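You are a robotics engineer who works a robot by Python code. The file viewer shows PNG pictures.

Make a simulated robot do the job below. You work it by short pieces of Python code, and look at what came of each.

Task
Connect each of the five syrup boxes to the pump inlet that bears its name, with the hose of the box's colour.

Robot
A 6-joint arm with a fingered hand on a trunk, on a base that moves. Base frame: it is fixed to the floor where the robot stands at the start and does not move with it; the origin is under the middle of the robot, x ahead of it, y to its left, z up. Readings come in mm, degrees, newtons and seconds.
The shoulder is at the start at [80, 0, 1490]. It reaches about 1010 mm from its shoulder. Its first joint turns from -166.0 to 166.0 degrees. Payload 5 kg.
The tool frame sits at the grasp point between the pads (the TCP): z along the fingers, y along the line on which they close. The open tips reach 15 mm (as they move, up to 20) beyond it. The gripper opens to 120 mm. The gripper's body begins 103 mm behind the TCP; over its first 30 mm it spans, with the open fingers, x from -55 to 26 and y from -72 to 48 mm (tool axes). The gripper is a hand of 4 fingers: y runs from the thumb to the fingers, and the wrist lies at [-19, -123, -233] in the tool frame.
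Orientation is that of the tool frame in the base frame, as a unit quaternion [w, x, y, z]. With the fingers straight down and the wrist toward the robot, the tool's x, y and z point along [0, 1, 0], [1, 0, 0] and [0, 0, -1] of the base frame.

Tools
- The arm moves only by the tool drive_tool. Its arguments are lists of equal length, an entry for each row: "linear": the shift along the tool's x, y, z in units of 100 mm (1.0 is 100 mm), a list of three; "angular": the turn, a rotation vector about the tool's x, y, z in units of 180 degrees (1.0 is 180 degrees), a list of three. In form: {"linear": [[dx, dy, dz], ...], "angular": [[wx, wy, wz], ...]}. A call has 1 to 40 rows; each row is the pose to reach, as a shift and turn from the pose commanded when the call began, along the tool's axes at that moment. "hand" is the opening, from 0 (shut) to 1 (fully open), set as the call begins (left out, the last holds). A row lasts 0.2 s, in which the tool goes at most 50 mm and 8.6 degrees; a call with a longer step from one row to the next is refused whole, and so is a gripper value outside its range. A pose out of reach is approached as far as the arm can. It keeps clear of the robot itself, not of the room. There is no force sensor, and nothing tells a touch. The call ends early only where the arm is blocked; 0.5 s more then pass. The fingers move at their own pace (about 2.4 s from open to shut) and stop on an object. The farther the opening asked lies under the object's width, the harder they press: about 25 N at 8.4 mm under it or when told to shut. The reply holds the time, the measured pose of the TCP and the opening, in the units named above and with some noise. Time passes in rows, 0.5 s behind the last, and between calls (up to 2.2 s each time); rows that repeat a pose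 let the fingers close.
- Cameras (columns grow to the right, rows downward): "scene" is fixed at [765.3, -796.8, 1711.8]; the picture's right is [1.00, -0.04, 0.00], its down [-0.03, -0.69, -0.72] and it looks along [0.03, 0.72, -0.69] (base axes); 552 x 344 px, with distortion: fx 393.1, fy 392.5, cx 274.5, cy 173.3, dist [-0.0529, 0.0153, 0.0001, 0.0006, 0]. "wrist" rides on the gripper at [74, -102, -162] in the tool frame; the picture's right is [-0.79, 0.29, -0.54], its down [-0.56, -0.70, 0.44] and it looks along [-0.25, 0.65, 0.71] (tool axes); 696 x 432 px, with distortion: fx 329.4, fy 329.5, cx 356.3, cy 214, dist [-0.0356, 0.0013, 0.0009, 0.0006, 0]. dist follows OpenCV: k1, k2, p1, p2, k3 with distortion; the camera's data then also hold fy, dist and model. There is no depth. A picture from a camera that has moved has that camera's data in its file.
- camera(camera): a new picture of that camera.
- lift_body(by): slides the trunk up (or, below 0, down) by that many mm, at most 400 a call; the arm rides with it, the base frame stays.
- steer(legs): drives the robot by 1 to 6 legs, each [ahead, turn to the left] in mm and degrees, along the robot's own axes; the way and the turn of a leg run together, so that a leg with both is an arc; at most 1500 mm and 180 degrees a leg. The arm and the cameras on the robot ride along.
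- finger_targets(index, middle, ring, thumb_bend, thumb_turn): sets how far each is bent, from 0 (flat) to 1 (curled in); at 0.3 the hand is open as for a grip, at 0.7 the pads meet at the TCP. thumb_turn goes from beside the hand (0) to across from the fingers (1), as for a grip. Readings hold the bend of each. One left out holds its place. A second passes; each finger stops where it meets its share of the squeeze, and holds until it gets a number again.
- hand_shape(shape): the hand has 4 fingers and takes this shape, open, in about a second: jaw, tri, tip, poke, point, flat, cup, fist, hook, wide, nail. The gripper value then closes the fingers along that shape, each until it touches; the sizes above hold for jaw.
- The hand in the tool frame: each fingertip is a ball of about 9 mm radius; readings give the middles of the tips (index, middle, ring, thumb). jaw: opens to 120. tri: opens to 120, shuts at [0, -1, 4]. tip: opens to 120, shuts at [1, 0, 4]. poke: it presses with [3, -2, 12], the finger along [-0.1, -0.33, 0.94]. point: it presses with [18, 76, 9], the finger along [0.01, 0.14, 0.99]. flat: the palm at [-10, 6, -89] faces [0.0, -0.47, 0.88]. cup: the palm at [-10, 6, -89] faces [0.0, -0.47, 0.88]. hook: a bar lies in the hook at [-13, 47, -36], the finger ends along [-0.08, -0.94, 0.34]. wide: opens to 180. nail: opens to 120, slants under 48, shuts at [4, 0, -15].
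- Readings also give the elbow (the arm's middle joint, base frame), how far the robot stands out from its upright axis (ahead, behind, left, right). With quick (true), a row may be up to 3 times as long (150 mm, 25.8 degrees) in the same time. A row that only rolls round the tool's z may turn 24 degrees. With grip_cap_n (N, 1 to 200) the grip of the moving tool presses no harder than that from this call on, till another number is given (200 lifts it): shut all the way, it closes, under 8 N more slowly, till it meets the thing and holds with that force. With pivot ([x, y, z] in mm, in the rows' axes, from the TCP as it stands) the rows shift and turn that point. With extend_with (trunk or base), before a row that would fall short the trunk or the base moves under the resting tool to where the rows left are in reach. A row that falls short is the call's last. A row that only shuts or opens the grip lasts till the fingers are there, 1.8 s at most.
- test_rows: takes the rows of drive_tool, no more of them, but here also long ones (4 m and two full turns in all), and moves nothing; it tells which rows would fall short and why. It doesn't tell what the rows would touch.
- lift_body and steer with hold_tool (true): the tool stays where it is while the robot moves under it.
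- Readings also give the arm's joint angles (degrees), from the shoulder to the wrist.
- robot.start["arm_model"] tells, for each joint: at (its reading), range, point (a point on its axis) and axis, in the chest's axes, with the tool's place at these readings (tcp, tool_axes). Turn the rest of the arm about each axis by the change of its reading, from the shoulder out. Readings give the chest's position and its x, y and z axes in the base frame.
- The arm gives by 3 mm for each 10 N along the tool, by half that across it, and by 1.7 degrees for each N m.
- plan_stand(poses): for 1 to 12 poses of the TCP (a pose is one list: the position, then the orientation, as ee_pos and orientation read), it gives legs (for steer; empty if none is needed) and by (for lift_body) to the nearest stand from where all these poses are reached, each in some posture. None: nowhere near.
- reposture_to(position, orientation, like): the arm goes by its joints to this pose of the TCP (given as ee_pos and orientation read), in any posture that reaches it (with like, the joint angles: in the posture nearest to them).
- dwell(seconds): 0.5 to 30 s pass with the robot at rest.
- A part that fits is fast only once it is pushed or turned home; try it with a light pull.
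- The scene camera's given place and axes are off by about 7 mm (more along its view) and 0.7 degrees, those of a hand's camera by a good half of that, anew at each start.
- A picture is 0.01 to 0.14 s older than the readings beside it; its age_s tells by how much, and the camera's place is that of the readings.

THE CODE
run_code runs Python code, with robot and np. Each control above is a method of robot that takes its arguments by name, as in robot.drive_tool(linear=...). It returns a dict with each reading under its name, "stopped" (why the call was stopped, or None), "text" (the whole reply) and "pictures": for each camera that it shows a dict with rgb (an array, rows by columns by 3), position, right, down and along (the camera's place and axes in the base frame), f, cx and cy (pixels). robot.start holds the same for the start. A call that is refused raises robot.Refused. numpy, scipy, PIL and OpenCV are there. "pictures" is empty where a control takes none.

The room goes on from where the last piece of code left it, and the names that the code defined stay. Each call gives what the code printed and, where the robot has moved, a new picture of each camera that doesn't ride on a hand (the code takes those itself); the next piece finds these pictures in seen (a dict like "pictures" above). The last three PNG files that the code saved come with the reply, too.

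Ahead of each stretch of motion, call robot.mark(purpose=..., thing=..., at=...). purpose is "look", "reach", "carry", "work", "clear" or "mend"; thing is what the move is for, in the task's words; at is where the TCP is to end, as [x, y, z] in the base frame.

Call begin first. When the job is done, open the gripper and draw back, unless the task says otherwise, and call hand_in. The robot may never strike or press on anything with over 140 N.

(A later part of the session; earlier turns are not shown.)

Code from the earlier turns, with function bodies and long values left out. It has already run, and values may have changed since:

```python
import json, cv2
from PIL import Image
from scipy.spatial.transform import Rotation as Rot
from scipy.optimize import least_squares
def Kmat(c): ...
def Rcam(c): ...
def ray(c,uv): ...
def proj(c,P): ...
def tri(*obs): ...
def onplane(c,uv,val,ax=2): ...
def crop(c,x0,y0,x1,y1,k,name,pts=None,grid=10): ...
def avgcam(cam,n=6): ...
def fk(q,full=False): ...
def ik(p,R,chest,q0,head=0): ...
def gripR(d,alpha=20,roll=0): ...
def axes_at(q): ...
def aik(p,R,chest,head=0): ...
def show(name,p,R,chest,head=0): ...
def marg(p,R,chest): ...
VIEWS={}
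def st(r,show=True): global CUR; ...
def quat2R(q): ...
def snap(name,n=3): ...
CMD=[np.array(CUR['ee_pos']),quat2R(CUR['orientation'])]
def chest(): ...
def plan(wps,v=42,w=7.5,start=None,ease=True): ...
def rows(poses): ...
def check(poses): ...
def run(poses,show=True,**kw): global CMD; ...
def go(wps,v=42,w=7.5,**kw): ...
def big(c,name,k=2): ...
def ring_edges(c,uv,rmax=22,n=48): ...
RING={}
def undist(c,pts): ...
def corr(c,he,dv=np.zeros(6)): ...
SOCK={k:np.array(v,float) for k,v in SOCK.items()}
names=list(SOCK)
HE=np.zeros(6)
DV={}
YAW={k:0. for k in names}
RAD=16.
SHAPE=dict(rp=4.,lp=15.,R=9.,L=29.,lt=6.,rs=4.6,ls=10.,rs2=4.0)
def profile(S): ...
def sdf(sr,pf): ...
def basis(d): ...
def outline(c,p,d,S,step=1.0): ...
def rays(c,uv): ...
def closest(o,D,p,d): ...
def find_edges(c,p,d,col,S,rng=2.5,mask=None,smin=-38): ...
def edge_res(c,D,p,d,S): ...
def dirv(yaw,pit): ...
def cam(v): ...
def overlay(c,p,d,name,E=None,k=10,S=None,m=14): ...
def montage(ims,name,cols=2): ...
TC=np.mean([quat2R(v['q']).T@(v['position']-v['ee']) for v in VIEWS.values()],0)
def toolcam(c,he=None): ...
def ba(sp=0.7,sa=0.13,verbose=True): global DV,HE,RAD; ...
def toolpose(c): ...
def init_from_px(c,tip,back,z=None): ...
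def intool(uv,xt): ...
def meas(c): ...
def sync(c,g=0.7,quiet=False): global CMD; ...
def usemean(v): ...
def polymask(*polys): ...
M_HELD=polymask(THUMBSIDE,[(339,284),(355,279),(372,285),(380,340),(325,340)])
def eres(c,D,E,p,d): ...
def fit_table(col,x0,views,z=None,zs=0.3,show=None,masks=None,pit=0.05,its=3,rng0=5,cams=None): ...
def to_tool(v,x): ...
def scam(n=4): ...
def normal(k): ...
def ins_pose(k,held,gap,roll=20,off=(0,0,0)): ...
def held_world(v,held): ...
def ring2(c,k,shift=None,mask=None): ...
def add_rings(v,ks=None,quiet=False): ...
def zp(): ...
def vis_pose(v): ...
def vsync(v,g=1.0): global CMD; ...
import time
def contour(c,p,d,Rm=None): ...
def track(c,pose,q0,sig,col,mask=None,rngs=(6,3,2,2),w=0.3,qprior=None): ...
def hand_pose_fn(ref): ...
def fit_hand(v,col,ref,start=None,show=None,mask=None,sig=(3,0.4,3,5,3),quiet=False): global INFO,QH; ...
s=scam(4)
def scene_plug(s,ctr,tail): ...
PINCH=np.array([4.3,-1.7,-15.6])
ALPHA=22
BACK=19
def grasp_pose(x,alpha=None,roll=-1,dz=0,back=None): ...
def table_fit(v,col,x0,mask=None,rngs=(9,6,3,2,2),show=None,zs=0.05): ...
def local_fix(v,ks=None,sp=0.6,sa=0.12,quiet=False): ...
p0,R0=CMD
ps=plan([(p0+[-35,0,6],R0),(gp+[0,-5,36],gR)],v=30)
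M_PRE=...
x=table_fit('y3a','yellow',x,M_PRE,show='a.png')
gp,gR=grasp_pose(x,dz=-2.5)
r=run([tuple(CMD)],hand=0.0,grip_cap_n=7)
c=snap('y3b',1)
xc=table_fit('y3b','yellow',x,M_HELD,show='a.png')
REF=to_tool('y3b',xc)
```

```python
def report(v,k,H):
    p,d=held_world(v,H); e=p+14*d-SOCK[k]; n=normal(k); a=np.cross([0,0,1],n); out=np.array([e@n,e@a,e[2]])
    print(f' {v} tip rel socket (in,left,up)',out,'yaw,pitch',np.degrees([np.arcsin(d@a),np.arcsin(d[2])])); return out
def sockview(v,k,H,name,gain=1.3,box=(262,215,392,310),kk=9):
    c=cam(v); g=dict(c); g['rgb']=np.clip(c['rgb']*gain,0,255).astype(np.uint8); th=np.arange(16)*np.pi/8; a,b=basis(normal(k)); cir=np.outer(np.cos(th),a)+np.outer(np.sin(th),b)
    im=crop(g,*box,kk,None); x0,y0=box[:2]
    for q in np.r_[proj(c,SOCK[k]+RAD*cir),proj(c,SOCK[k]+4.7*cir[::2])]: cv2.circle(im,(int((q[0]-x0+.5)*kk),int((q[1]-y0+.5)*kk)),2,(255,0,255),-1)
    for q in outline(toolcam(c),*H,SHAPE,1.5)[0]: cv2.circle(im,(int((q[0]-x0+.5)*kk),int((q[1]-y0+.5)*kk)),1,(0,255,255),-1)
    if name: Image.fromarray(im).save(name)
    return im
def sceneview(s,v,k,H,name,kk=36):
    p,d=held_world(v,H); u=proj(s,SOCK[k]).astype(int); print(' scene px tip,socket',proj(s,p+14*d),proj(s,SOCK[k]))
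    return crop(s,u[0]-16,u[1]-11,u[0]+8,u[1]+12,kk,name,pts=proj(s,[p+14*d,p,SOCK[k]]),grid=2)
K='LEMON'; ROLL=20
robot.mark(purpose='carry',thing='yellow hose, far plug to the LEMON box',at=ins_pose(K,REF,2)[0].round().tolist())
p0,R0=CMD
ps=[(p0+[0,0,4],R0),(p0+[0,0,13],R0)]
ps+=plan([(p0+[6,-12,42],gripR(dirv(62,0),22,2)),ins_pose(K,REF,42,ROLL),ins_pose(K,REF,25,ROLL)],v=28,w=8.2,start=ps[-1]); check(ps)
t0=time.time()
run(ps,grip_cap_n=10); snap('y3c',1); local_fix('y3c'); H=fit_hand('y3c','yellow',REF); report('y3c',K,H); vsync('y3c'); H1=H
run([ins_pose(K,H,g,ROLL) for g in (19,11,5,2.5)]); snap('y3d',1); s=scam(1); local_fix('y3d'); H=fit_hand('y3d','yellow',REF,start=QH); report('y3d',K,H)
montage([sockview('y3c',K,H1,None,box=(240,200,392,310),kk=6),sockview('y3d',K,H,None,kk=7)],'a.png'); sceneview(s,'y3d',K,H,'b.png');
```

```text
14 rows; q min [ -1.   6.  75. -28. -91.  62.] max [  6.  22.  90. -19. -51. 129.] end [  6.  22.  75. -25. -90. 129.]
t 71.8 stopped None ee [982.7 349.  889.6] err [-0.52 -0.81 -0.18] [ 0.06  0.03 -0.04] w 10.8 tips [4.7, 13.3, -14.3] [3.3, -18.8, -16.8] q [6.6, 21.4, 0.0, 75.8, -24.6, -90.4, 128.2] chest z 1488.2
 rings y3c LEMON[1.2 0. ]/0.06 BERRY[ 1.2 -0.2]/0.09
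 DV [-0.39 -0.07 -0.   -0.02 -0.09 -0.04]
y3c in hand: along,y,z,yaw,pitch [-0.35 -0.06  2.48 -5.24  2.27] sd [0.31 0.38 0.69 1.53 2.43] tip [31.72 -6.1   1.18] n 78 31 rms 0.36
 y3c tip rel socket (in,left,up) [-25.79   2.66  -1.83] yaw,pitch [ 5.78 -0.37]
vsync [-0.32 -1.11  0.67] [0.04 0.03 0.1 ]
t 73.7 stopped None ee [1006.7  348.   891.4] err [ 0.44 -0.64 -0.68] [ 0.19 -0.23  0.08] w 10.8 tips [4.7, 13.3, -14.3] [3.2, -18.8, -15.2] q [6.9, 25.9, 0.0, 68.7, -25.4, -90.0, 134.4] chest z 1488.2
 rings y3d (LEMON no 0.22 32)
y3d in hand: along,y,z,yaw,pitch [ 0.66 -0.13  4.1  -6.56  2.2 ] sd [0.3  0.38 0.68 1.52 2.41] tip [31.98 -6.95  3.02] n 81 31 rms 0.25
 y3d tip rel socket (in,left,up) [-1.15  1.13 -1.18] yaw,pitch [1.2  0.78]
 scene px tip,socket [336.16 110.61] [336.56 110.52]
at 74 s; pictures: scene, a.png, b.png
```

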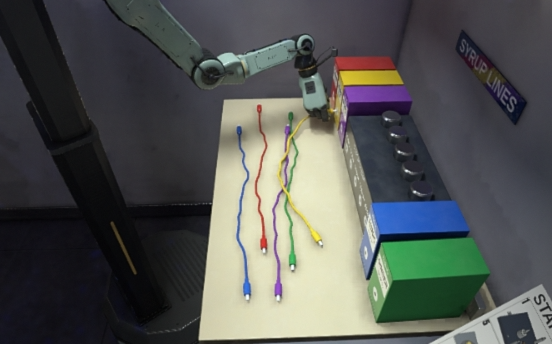

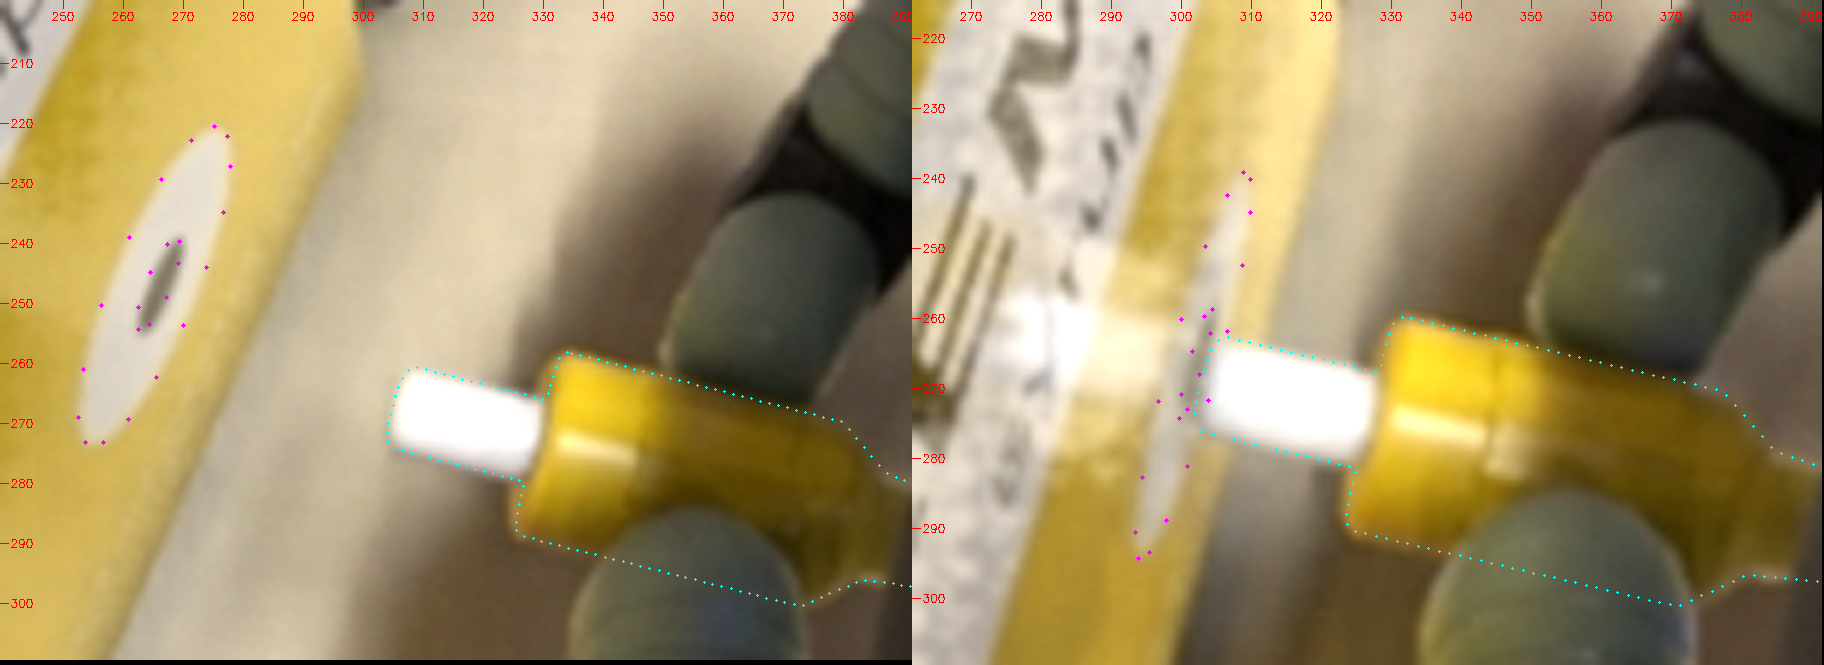

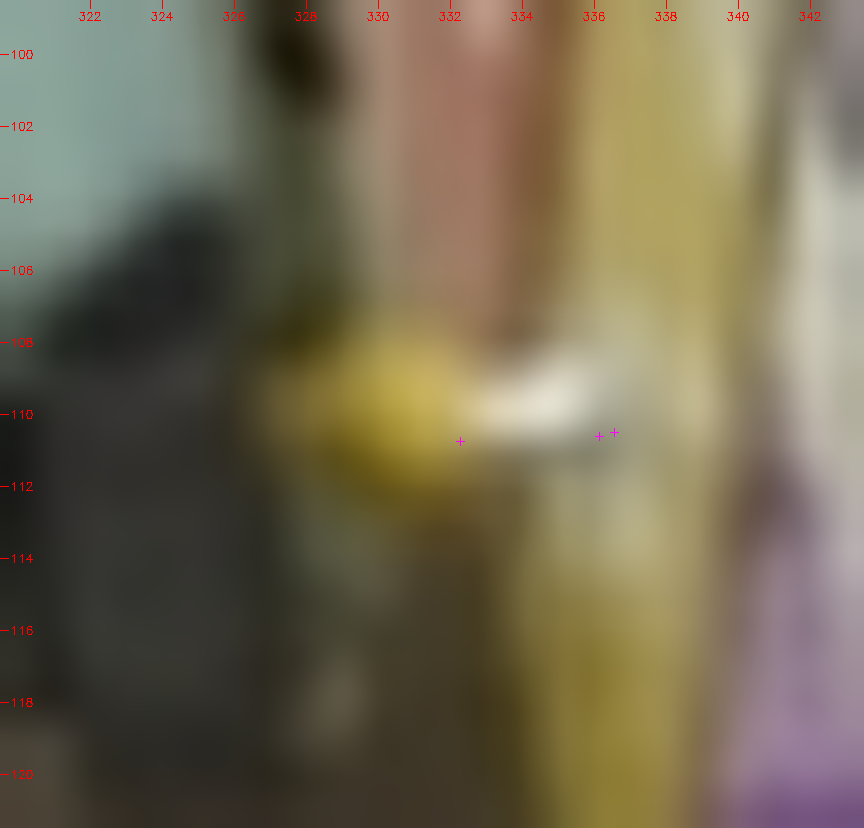

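```python
def raybias(H,b):
    v=TC-H[0]; return (H[0]+b*v/np.linalg.norm(v),H[1])
Q1=QH.copy(); vsync('y3d',0.5)
snap('y3e',1); H=fit_hand('y3e','yellow',REF,start=QH); Q2=QH.copy(); Hb=raybias(H,1.3)
robot.mark(purpose='work',thing='yellow hose, plug into the LEMON box',at=ins_pose(K,Hb,-14)[0].round().tolist())
run([ins_pose(K,Hb,g,ROLL) for g in (1.5,0.5,-1.5,-4.5)]); snap('y3f',1); s=scam(1); usemean('y3f')
MP=M_HELD|polymask([(280,230),(322,230),(306,300),(280,300)])
H2=fit_hand('y3f','yellow',REF,start=QH,mask=MP); report('y3f',K,H2)
sockview('y3f',K,H2,'a.png',gain=1.0); sceneview(s,'y3f',K,H2,'b.png');
```

```text
vsync [ 0.33 -0.08 -0.1 ] [ 0.18 -0.27  0.01]
y3e in hand: along,y,z,yaw,pitch [ 0.6  -0.19  6.31 -7.05  2.48] sd [0.32 0.38 0.7  1.52 2.45] tip [31.   -7.25  5.17] n 81 31 rms 0.31
t 78.4 stopped None ee [1009.8  347.8  895.3] err [-2.26  0.86  0.94] [ 0.21 -0.05  0.38] w 9.9 tips [4.7, 13.3, -14.3] [3.0, -19.1, -16.5] q [7.2, 27.3, 0.0, 67.1, -25.3, -90.7, 135.4] chest z 1488.2
y3f in hand: along,y,z,yaw,pitch [ 0.35 -0.19  6.01 -5.74  1.55] sd [0.42 0.38 0.71 1.69 2.67] tip [31.15 -6.56  4.39] n 61 14 rms 0.3
 y3f tip rel socket (in,left,up) [2.15 0.43 0.09] yaw,pitch [-1.22  0.47]
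 scene px tip,socket [337.14 110.42] [336.56 110.52]
at 78 s; pictures: scene, a.png, b.png
```

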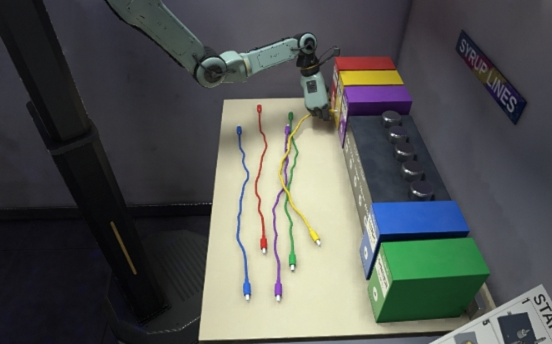

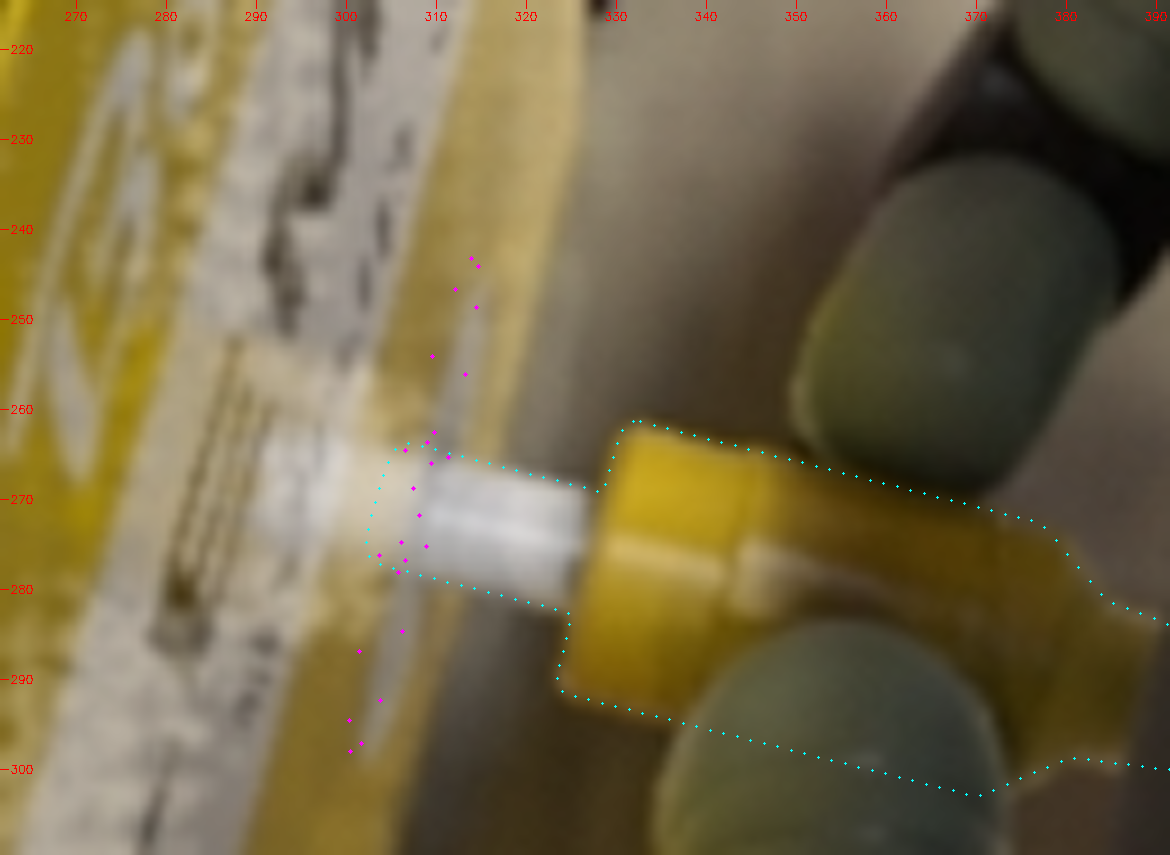

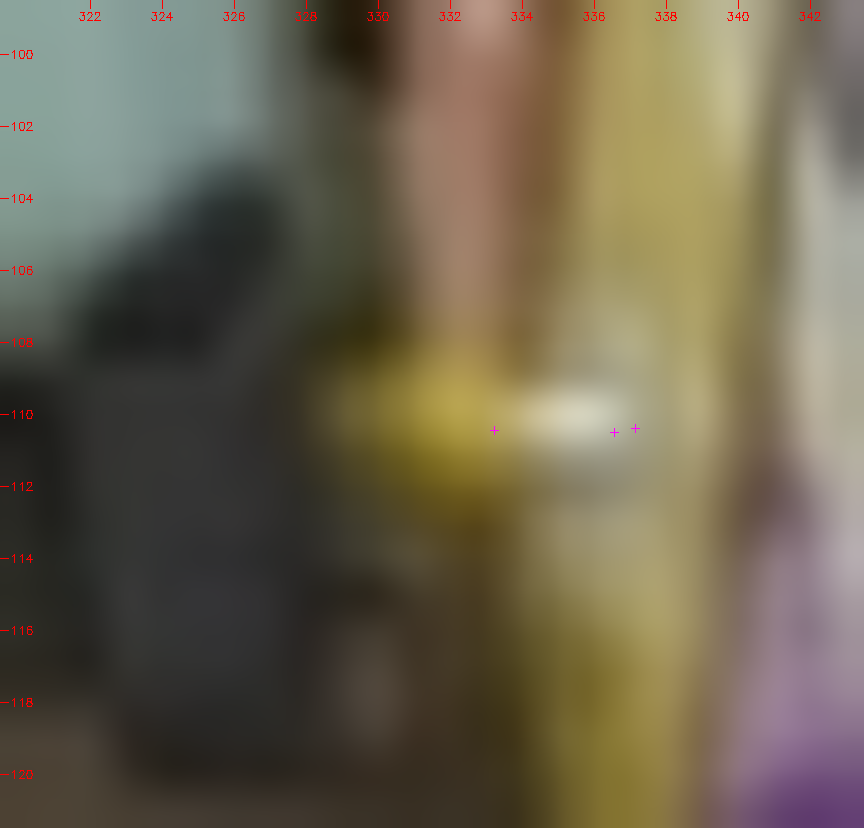

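```python
r=run([ins_pose(K,Hb,g,ROLL) for g in (-6,-9,-12,-15,-17.5)],grip_cap_n=20); print(r['fingertips']); snap('y3g',1); usemean('y3g')
MP2=M_HELD|polymask([(280,230),(340,230),(323,310),(280,310)])
H3=fit_hand('y3g','yellow',REF,start=QH,mask=MP2); report('y3g',K,H3); s=scam(1)
sockview('y3g',K,H3,'a.png',gain=1.3); sceneview(s,'y3g',K,H3,'b.png');
```

```text
t 79.7 stopped None ee [1021.5  348.3  893.5] err [-3.56  1.56 -0.86] [ 0.14 -0.25  0.09] w 8.8 tips [4.8, 12.9, -13.5] [0.3, -16.4, -16.7] q [7.6, 29.2, 0.0, 63.8, -25.4, -89.3, 136.0] chest z 1489.2
[[4.8, 12.9, -13.5], [-11.2, -2.3, -68.5], [-32.9, -4.4, -78.5], [0.3, -16.4, -16.7]]
y3g in hand: along,y,z,yaw,pitch [ 0.04 -0.1   4.3  -5.18  1.31] sd [3.   0.39 0.71 2.2  2.82] tip [31.6  -6.16  2.58] n 34 0 rms 0.39
 y3g tip rel socket (in,left,up) [13.57 -1.05  0.49] yaw,pitch [-2.07  0.66]
 scene px tip,socket [340.39 110.52] [336.56 110.52]
at 80 s; pictures: scene, a.png, b.png
```

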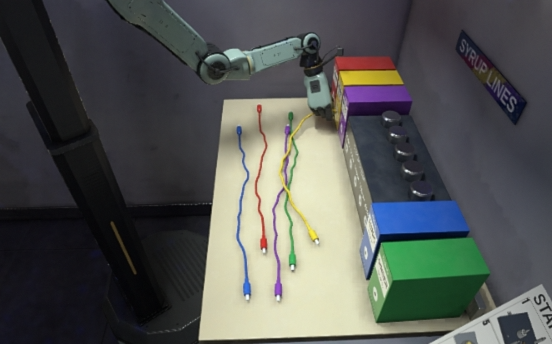

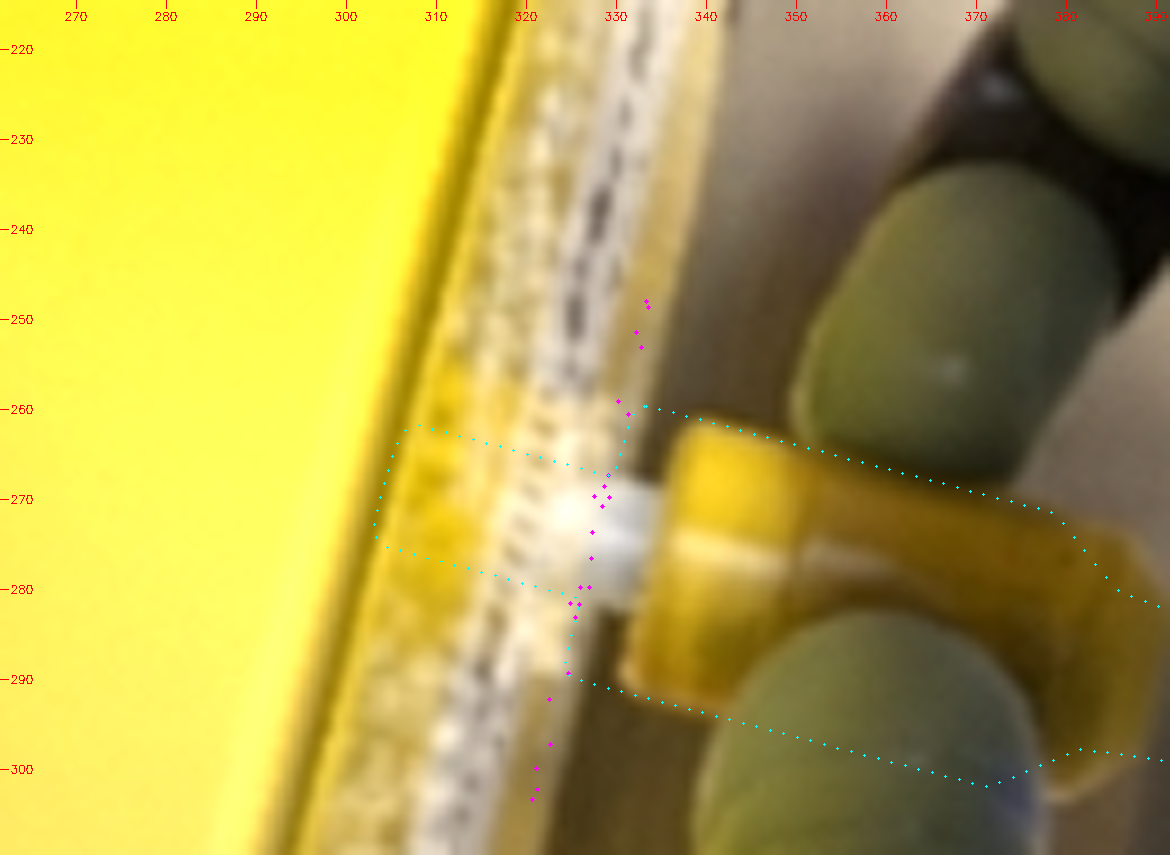

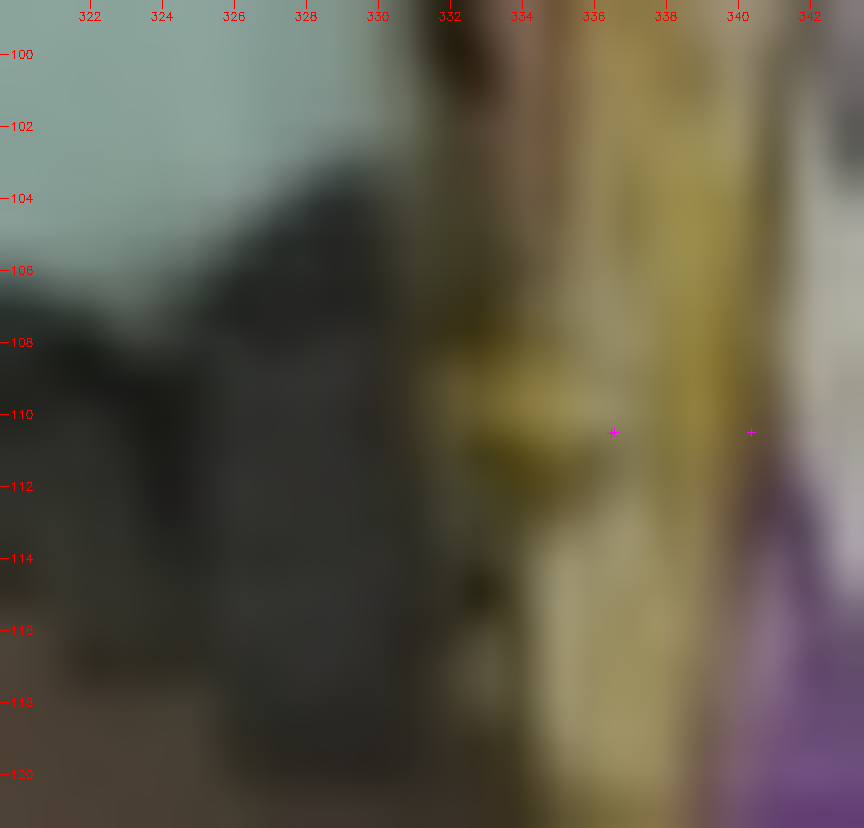

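```python
r=run([ins_pose(K,Hb,g,ROLL) for g in (-19,-21,-23)],grip_cap_n=30); print(r['fingertips']); snap('y3h',1); usemean('y3h'); print('meas-cmd',VIEWS['y3h']['ee']-CMD[0]); s=scam(1)
sockview('y3h',K,H3,'a.png',gain=1.3); sceneview(s,'y3h',K,H3,'b.png');
```

```text
t 81.0 stopped None ee [1026.2  348.   895. ] err [-4.36  1.35  0.64] [ 0.07 -0.1  -0.02] w 8.2 tips [5.5, 12.5, -14.1] [1.1, -17.0, -16.7] q [7.8, 30.0, 0.0, 62.5, -25.3, -88.8, 135.8] chest z 1489.2
[[5.5, 12.5, -14.1], [-11.2, -2.3, -68.5], [-32.9, -4.4, -78.5], [1.1, -17.0, -16.7]]
meas-cmd [-5.02  1.9   0.38]
 scene px tip,socket [341.41 110.2 ] [336.56 110.52]
at 81 s; pictures: scene, a.png, b.png
```

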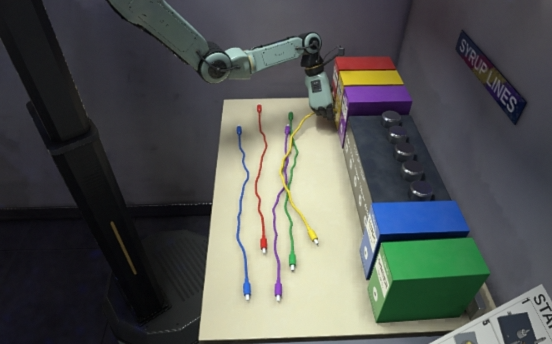

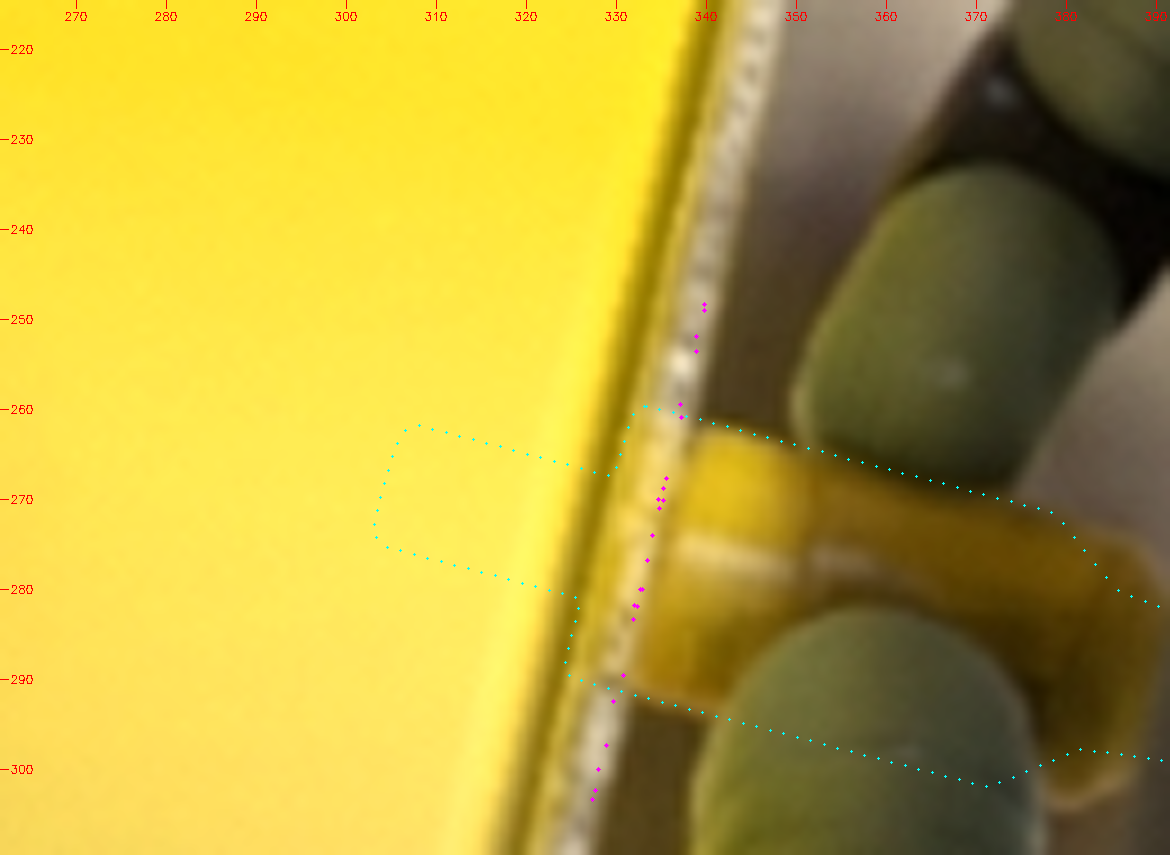

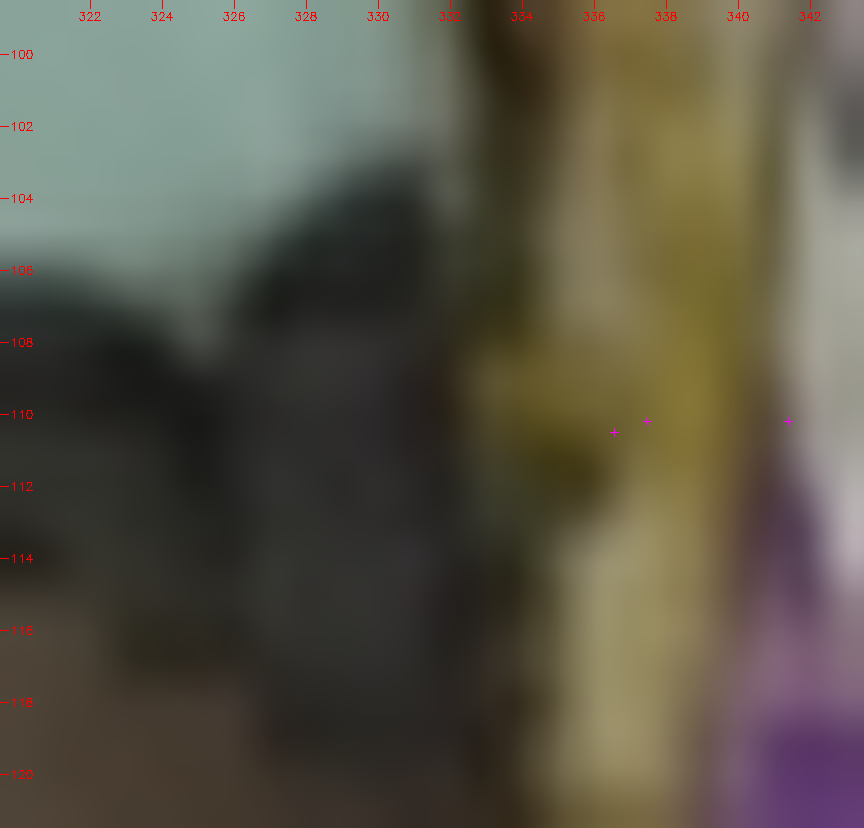

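```python
r=run([ins_pose(K,Hb,g,ROLL) for g in (-19,-15,-12,-10)],grip_cap_n=5); print(r['fingertips']); snap('y3i',1); usemean('y3i'); print('meas-cmd',VIEWS['y3i']['ee']-CMD[0])
sockview('y3i',K,H3,'a.png',gain=1.3);
```

```text
t 82.3 stopped None ee [1020.5  349.2  895.3] err [2.94 2.34 0.94] [ 0.06 -0.31 -0.17] w 8.3 tips [5.5, 12.5, -14.1] [4.8, -19.0, -16.2] q [7.5, 28.7, 0.0, 64.9, -25.4, -89.8, 135.9] chest z 1489.6
[[5.5, 12.5, -14.1], [-11.2, -2.3, -68.5], [-32.9, -4.4, -78.5], [4.8, -19.0, -16.2]]
meas-cmd [2.45 1.8  1.27]
at 82 s; pictures: scene, a.png
```

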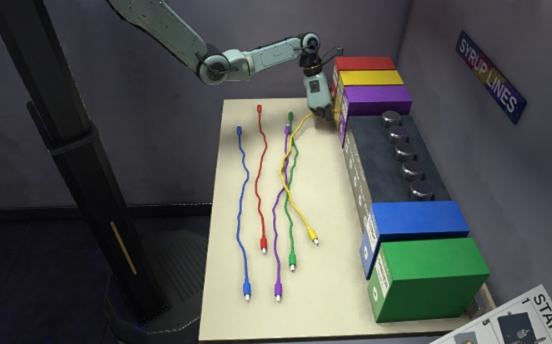

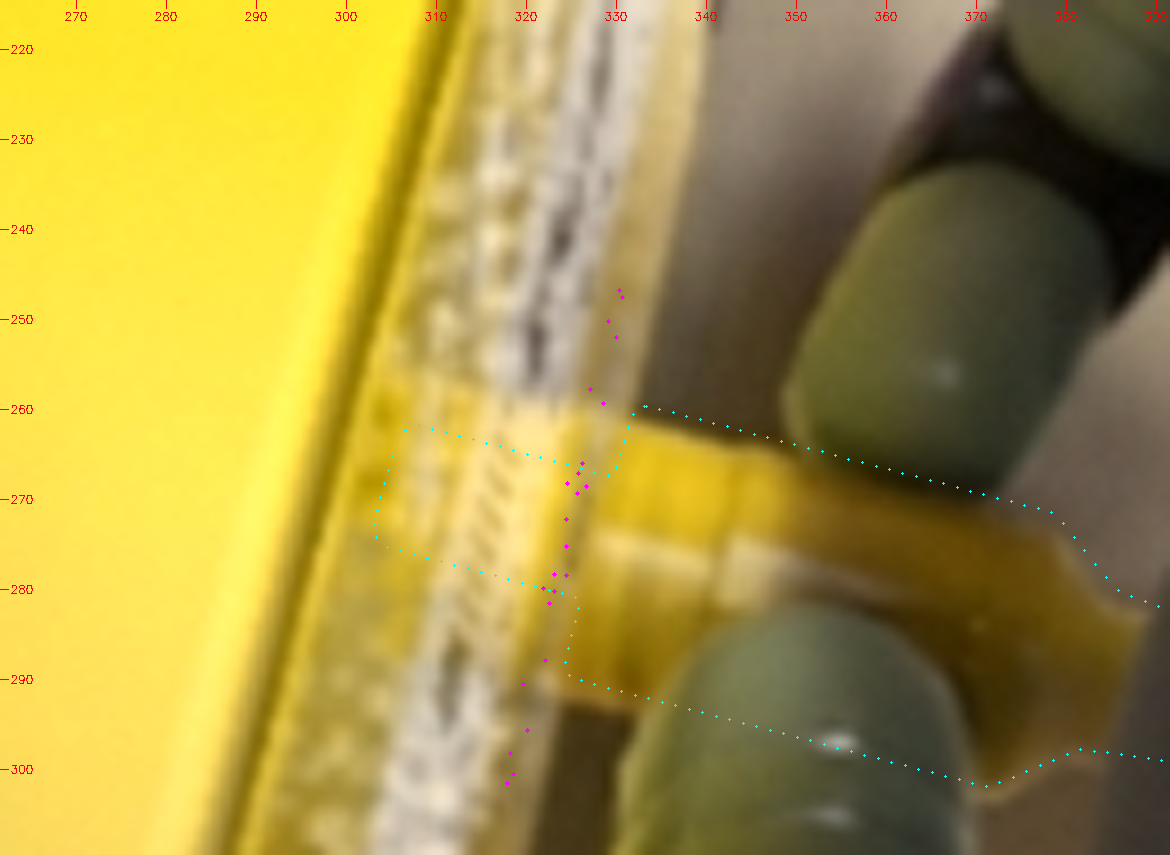

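```python
def release(thing,n=None):
    p0,R0=CMD; n=normal('LEMON'); robot.mark(purpose='clear',thing=thing,at=(p0-25*n+[0,0,40]).round().tolist())
    p1=p0+2*n
    return run([(p1,R0),(p1,R0),(p1+[0,0,1],R0),(p1+[-5,0,12],R0),(p1+[-22,0,38],R0)],hand=0.27,grip_cap_n=25)
release('yellow hose at the LEMON box')
s=scam(3); crop(s,295,215,335,260,20,'a.png',grid=5); crop(s,280,85,350,150,14,'b.png',grid=5)
```

```text
t 83.9 stopped None ee [1000.6  349.1  932.3] err [ 3.04  2.27 -0.06] [ 0.22 -0.08 -0.22] w 32.7 tips [2.7, 24.4, -15.1] [2.4, -26.8, -15.4] q [6.5, 26.0, 0.0, 75.5, -25.6, -97.5, 133.4] chest z 1489.6
at 84 s; pictures: scene, a.png, b.png
```

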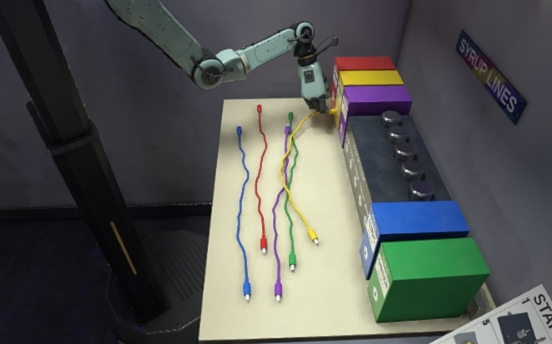

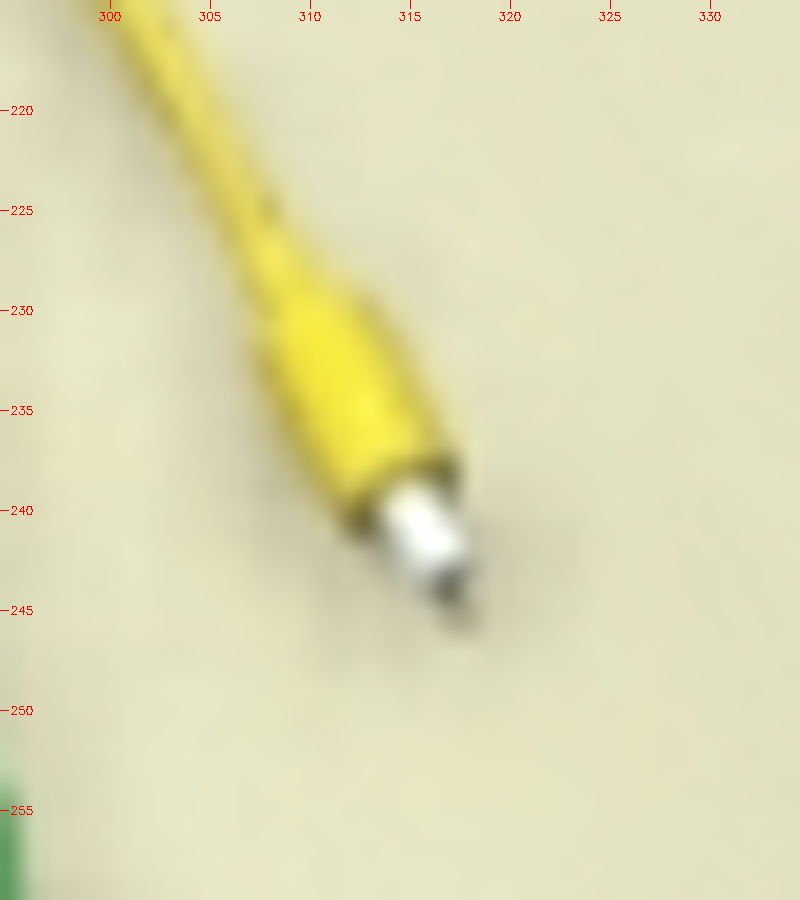

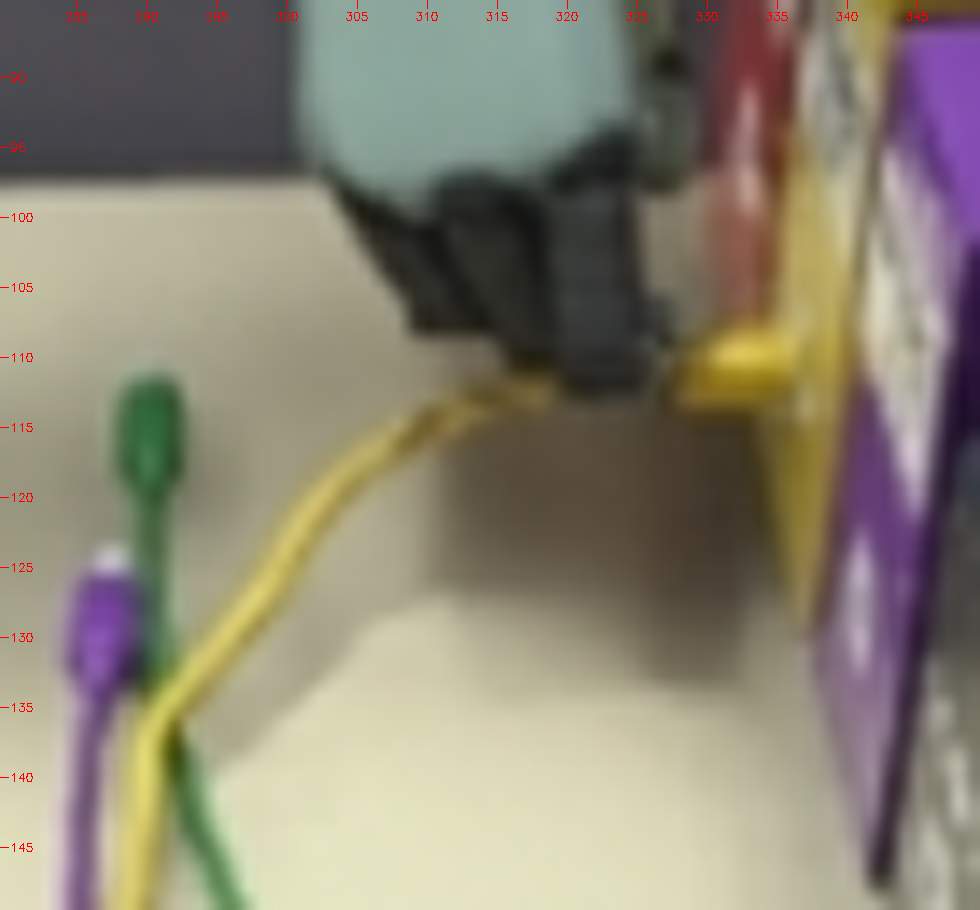

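```python
x=scene_plug(s,(312.3,234.6),(306,223.5)); print(x)
print('pump top',onplane(cam('w3'),(266,49.5),1036.5,0),'box top',onplane(cam('y1f'),(221,111),1041.5,0),onplane(cam('y1f'),(308,104.5),1040,0))
BOXES=[((1008,-302,850),(1215,-212,1041)),((1005,-414,850),(1212,-323,1041)),((1029,-205,850),(1230,190,1003)),((1100,-205,850),(1170,190,1035)),((1035,200,850),(1245,495,1041)),((-1000,660,0),(2000,700,3000)),((612,-420,800),(1240,527,850))]
HP=[((74.5,-102,-168),22),((50,-95,-170),12),((-19,-123,-233),50),((-19,-95,-195),45),((-19,-60,-150),42),((5,-45,-110),26),((3,-50,-70),18),((3,-45,-26),13),((8,30,-95),20),((-40,30,-100),20),((5,52,-45),11),((-12,43,-28),10),((-35,28,-38),10)]
def clearance(poses):
    best=(1e9,)
    for i,(p,R) in enumerate(poses):
        for j,(q,r) in enumerate(HP):
            P=p+R@np.array(q,float)
            for k,(lo,hi) in enumerate(BOXES):
                d=np.linalg.norm(np.maximum(np.maximum(np.array(lo)-P,P-np.array(hi)),0))-r
                if d<best[0] and not(k==6 and j>=11): best=(round(d,1),'row',i,'pt',q,'box',k)
    print(' clearance',best); return best[0]
CMD[0]=CMD[0]+np.array([1.5,1.5,0])
gp,gR=grasp_pose(x)
ps=plan([((930,200,965),gripR(dirv(-18,0),24,10)),(gp+[-4,50,75],gripR(dirv(x[3]+6,0),22,0)),(gp+[-2,5,36],gR)],v=45); q=check(ps); clearance(ps); clearance([(gp,gR)]); check([(gp,gR),ins_pose('pLEMON',REF,25,5),ins_pose('pLEMON',REF,-22,5)])
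print(robot.test_rows(**rows(ps+[(gp,gR)]))['text'])
```

```text
[ 897.61 -177.66  859.26  -72.73    0.  ]
pump top [1036.5   183.86  998.29] box top [1041.5   490.38 1039.34] [1040.    401.78 1039.19]
14 rows; q min [   7.   14.   47.  -40. -114.  126.] max [  51.   34.   97.  -27. -101.  152.] end [  51.   34.   47.  -37. -103.  152.]
 clearance (np.float64(35.8), 'row', 0, 'pt', (3, -45, -26), 'box', 4)
 clearance (np.float64(4.7), 'row', 0, 'pt', (3, -45, -26), 'box', 6)
3 rows; q min [ 49.  14.  32. -37. -95.  87.] max [ 51.  39.  83. -28. -69. 158.] end [ 49.  21.  73. -29. -69.  90.]
every row is in reach
fingertips at the last pose, as now bent (base frame): [[865.0, -167.0, 859.0], [885.0, -131.0, 891.0], [882.0, -107.0, 892.0], [914.0, -151.0, 859.0]]
at 84 s; pictures: scene
```

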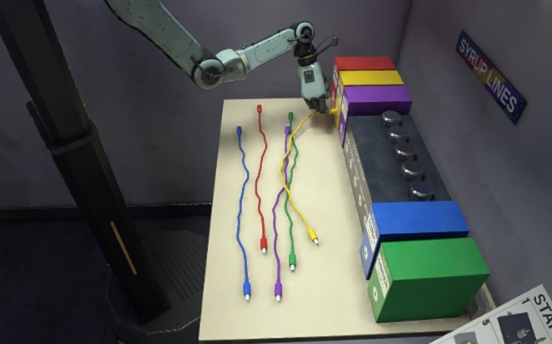

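```python
robot.mark(purpose='reach',thing='yellow hose, near plug',at=gp.round().tolist())
ps=plan([((935,200,938),gripR(dirv(-8,0),24,12)),(gp+[-2,60,66],gripR(dirv(x[3]+16,0),23,2)),(gp+[-2,5,36],gR)],v=45); q=check(ps); clearance(ps)
run(ps); c=snap('y4a',2); local_fix('y4a'); x=table_fit('y4a','yellow',x,M_PRE,show='a.png'); big(c,'b.png')
```

```text
14 rows; q min [   8.   10.   47.  -40. -106.  119.] max [ 51.  34.  98. -27. -99. 152.] end [  51.   34.   47.  -37. -103.  152.]
 clearance (np.float64(37.0), 'row', 0, 'pt', (3, -45, -26), 'box', 4)
t 87.4 stopped None ee [ 887.  -159.8  878.5] err [-1.63 -2.93 -0.72] [-0.3   0.15 -0.1 ] w 32.7 tips [2.8, 26.3, -15.1] [2.4, -26.8, -15.4] q [51.1, 34.0, 0.0, 47.5, -37.6, -103.2, 151.6] chest z 1489.0
 rings y4a 
y4a yellow [ 895.21 -177.83  859.26  -72.98    0.  ] moved [-2.4  -0.17 -0.   -0.25] n 72 31 rms 0.4
at 87 s; pictures: scene, a.png, b.png
```

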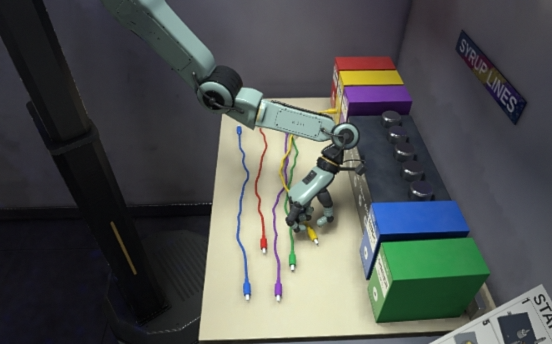

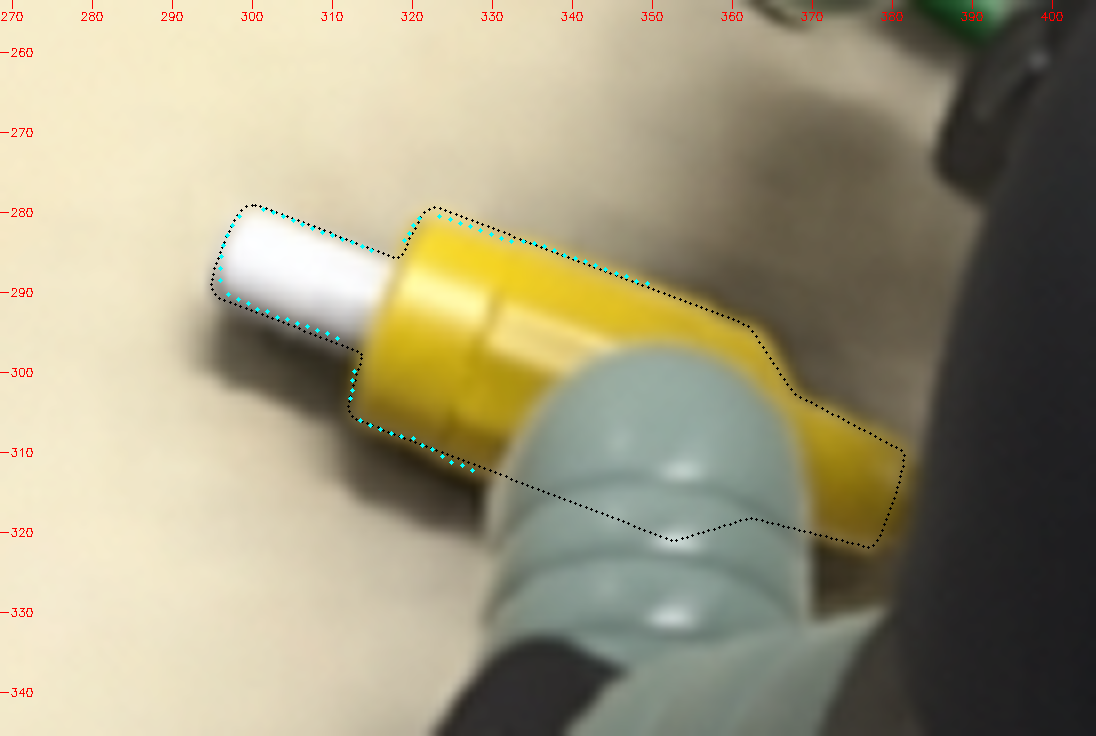

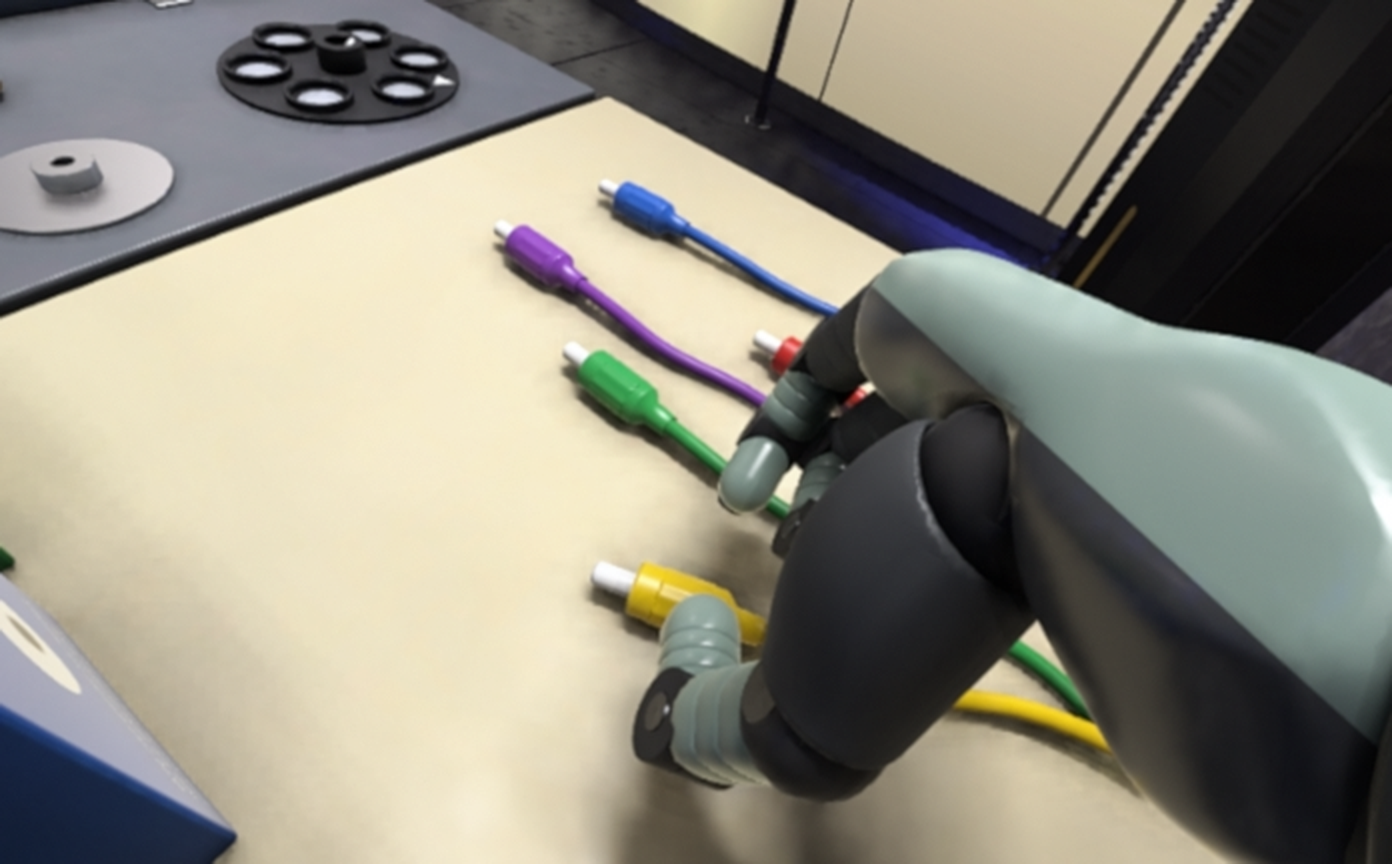

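```python
def grasp(tag,col,x,dz=-2.5,roll=-1,alpha=None,back=None):
    global REF
    vsync(tag+'a',0.7); gp,gR=grasp_pose(x,dz=dz,roll=roll,alpha=alpha,back=back)
    r=go([(gp+[0,0,10],gR),(gp,gR)],v=18); print(r['fingertips'])
    r=run([tuple(CMD)],hand=0.0,grip_cap_n=7); c=snap(tag+'b',1); local_fix(tag+'b')
    xc=table_fit(tag+'b',col,x,M_HELD,show='a.png'); REF=to_tool(tag+'b',xc); print('REF',REF,'pinch',REF[0]-(back or BACK)*REF[1]); return REF
grasp('y4','yellow',x);
```

```text
vsync [-2.11 -2.24 -0.48] [-0.25  0.15 -0.11]
t 88.5 stopped None ee [ 889.8 -162.7  844.6] err [ 1.5  -0.69  3.88] [ 0.17 -0.17  0.3 ] w 32.9 tips [3.2, 24.8, -15.9] [3.1, -25.7, -17.3] q [51.5, 38.1, 0.0, 33.8, -36.5, -95.2, 157.0] chest z 1489.0
[[3.2, 24.8, -15.9], [-10.7, -4.3, -56.1], [-32.9, -8.5, -65.8], [3.1, -25.7, -17.3]]
t 89.2 stopped None ee [ 891.3 -161.5  845.2] err [3.   0.51 4.48] [ 0.28 -0.39  0.35] w 21.2 tips [4.0, 16.8, -14.2] [3.4, -22.3, -17.1] q [51.5, 38.1, 0.0, 34.0, -36.4, -95.3, 156.9] chest z 1488.6
 rings y4b 
y4b yellow [ 897.57 -176.04  859.26  -72.2     0.  ] moved [2.37 1.78 0.   0.78] n 70 22 rms 0.46
REF (array([20.68, -1.77, -6.98]), array([ 0.93, -0.01,  0.37])) pinch [  3.04  -1.59 -14.04]
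at 89 s; pictures: scene, a.png
```

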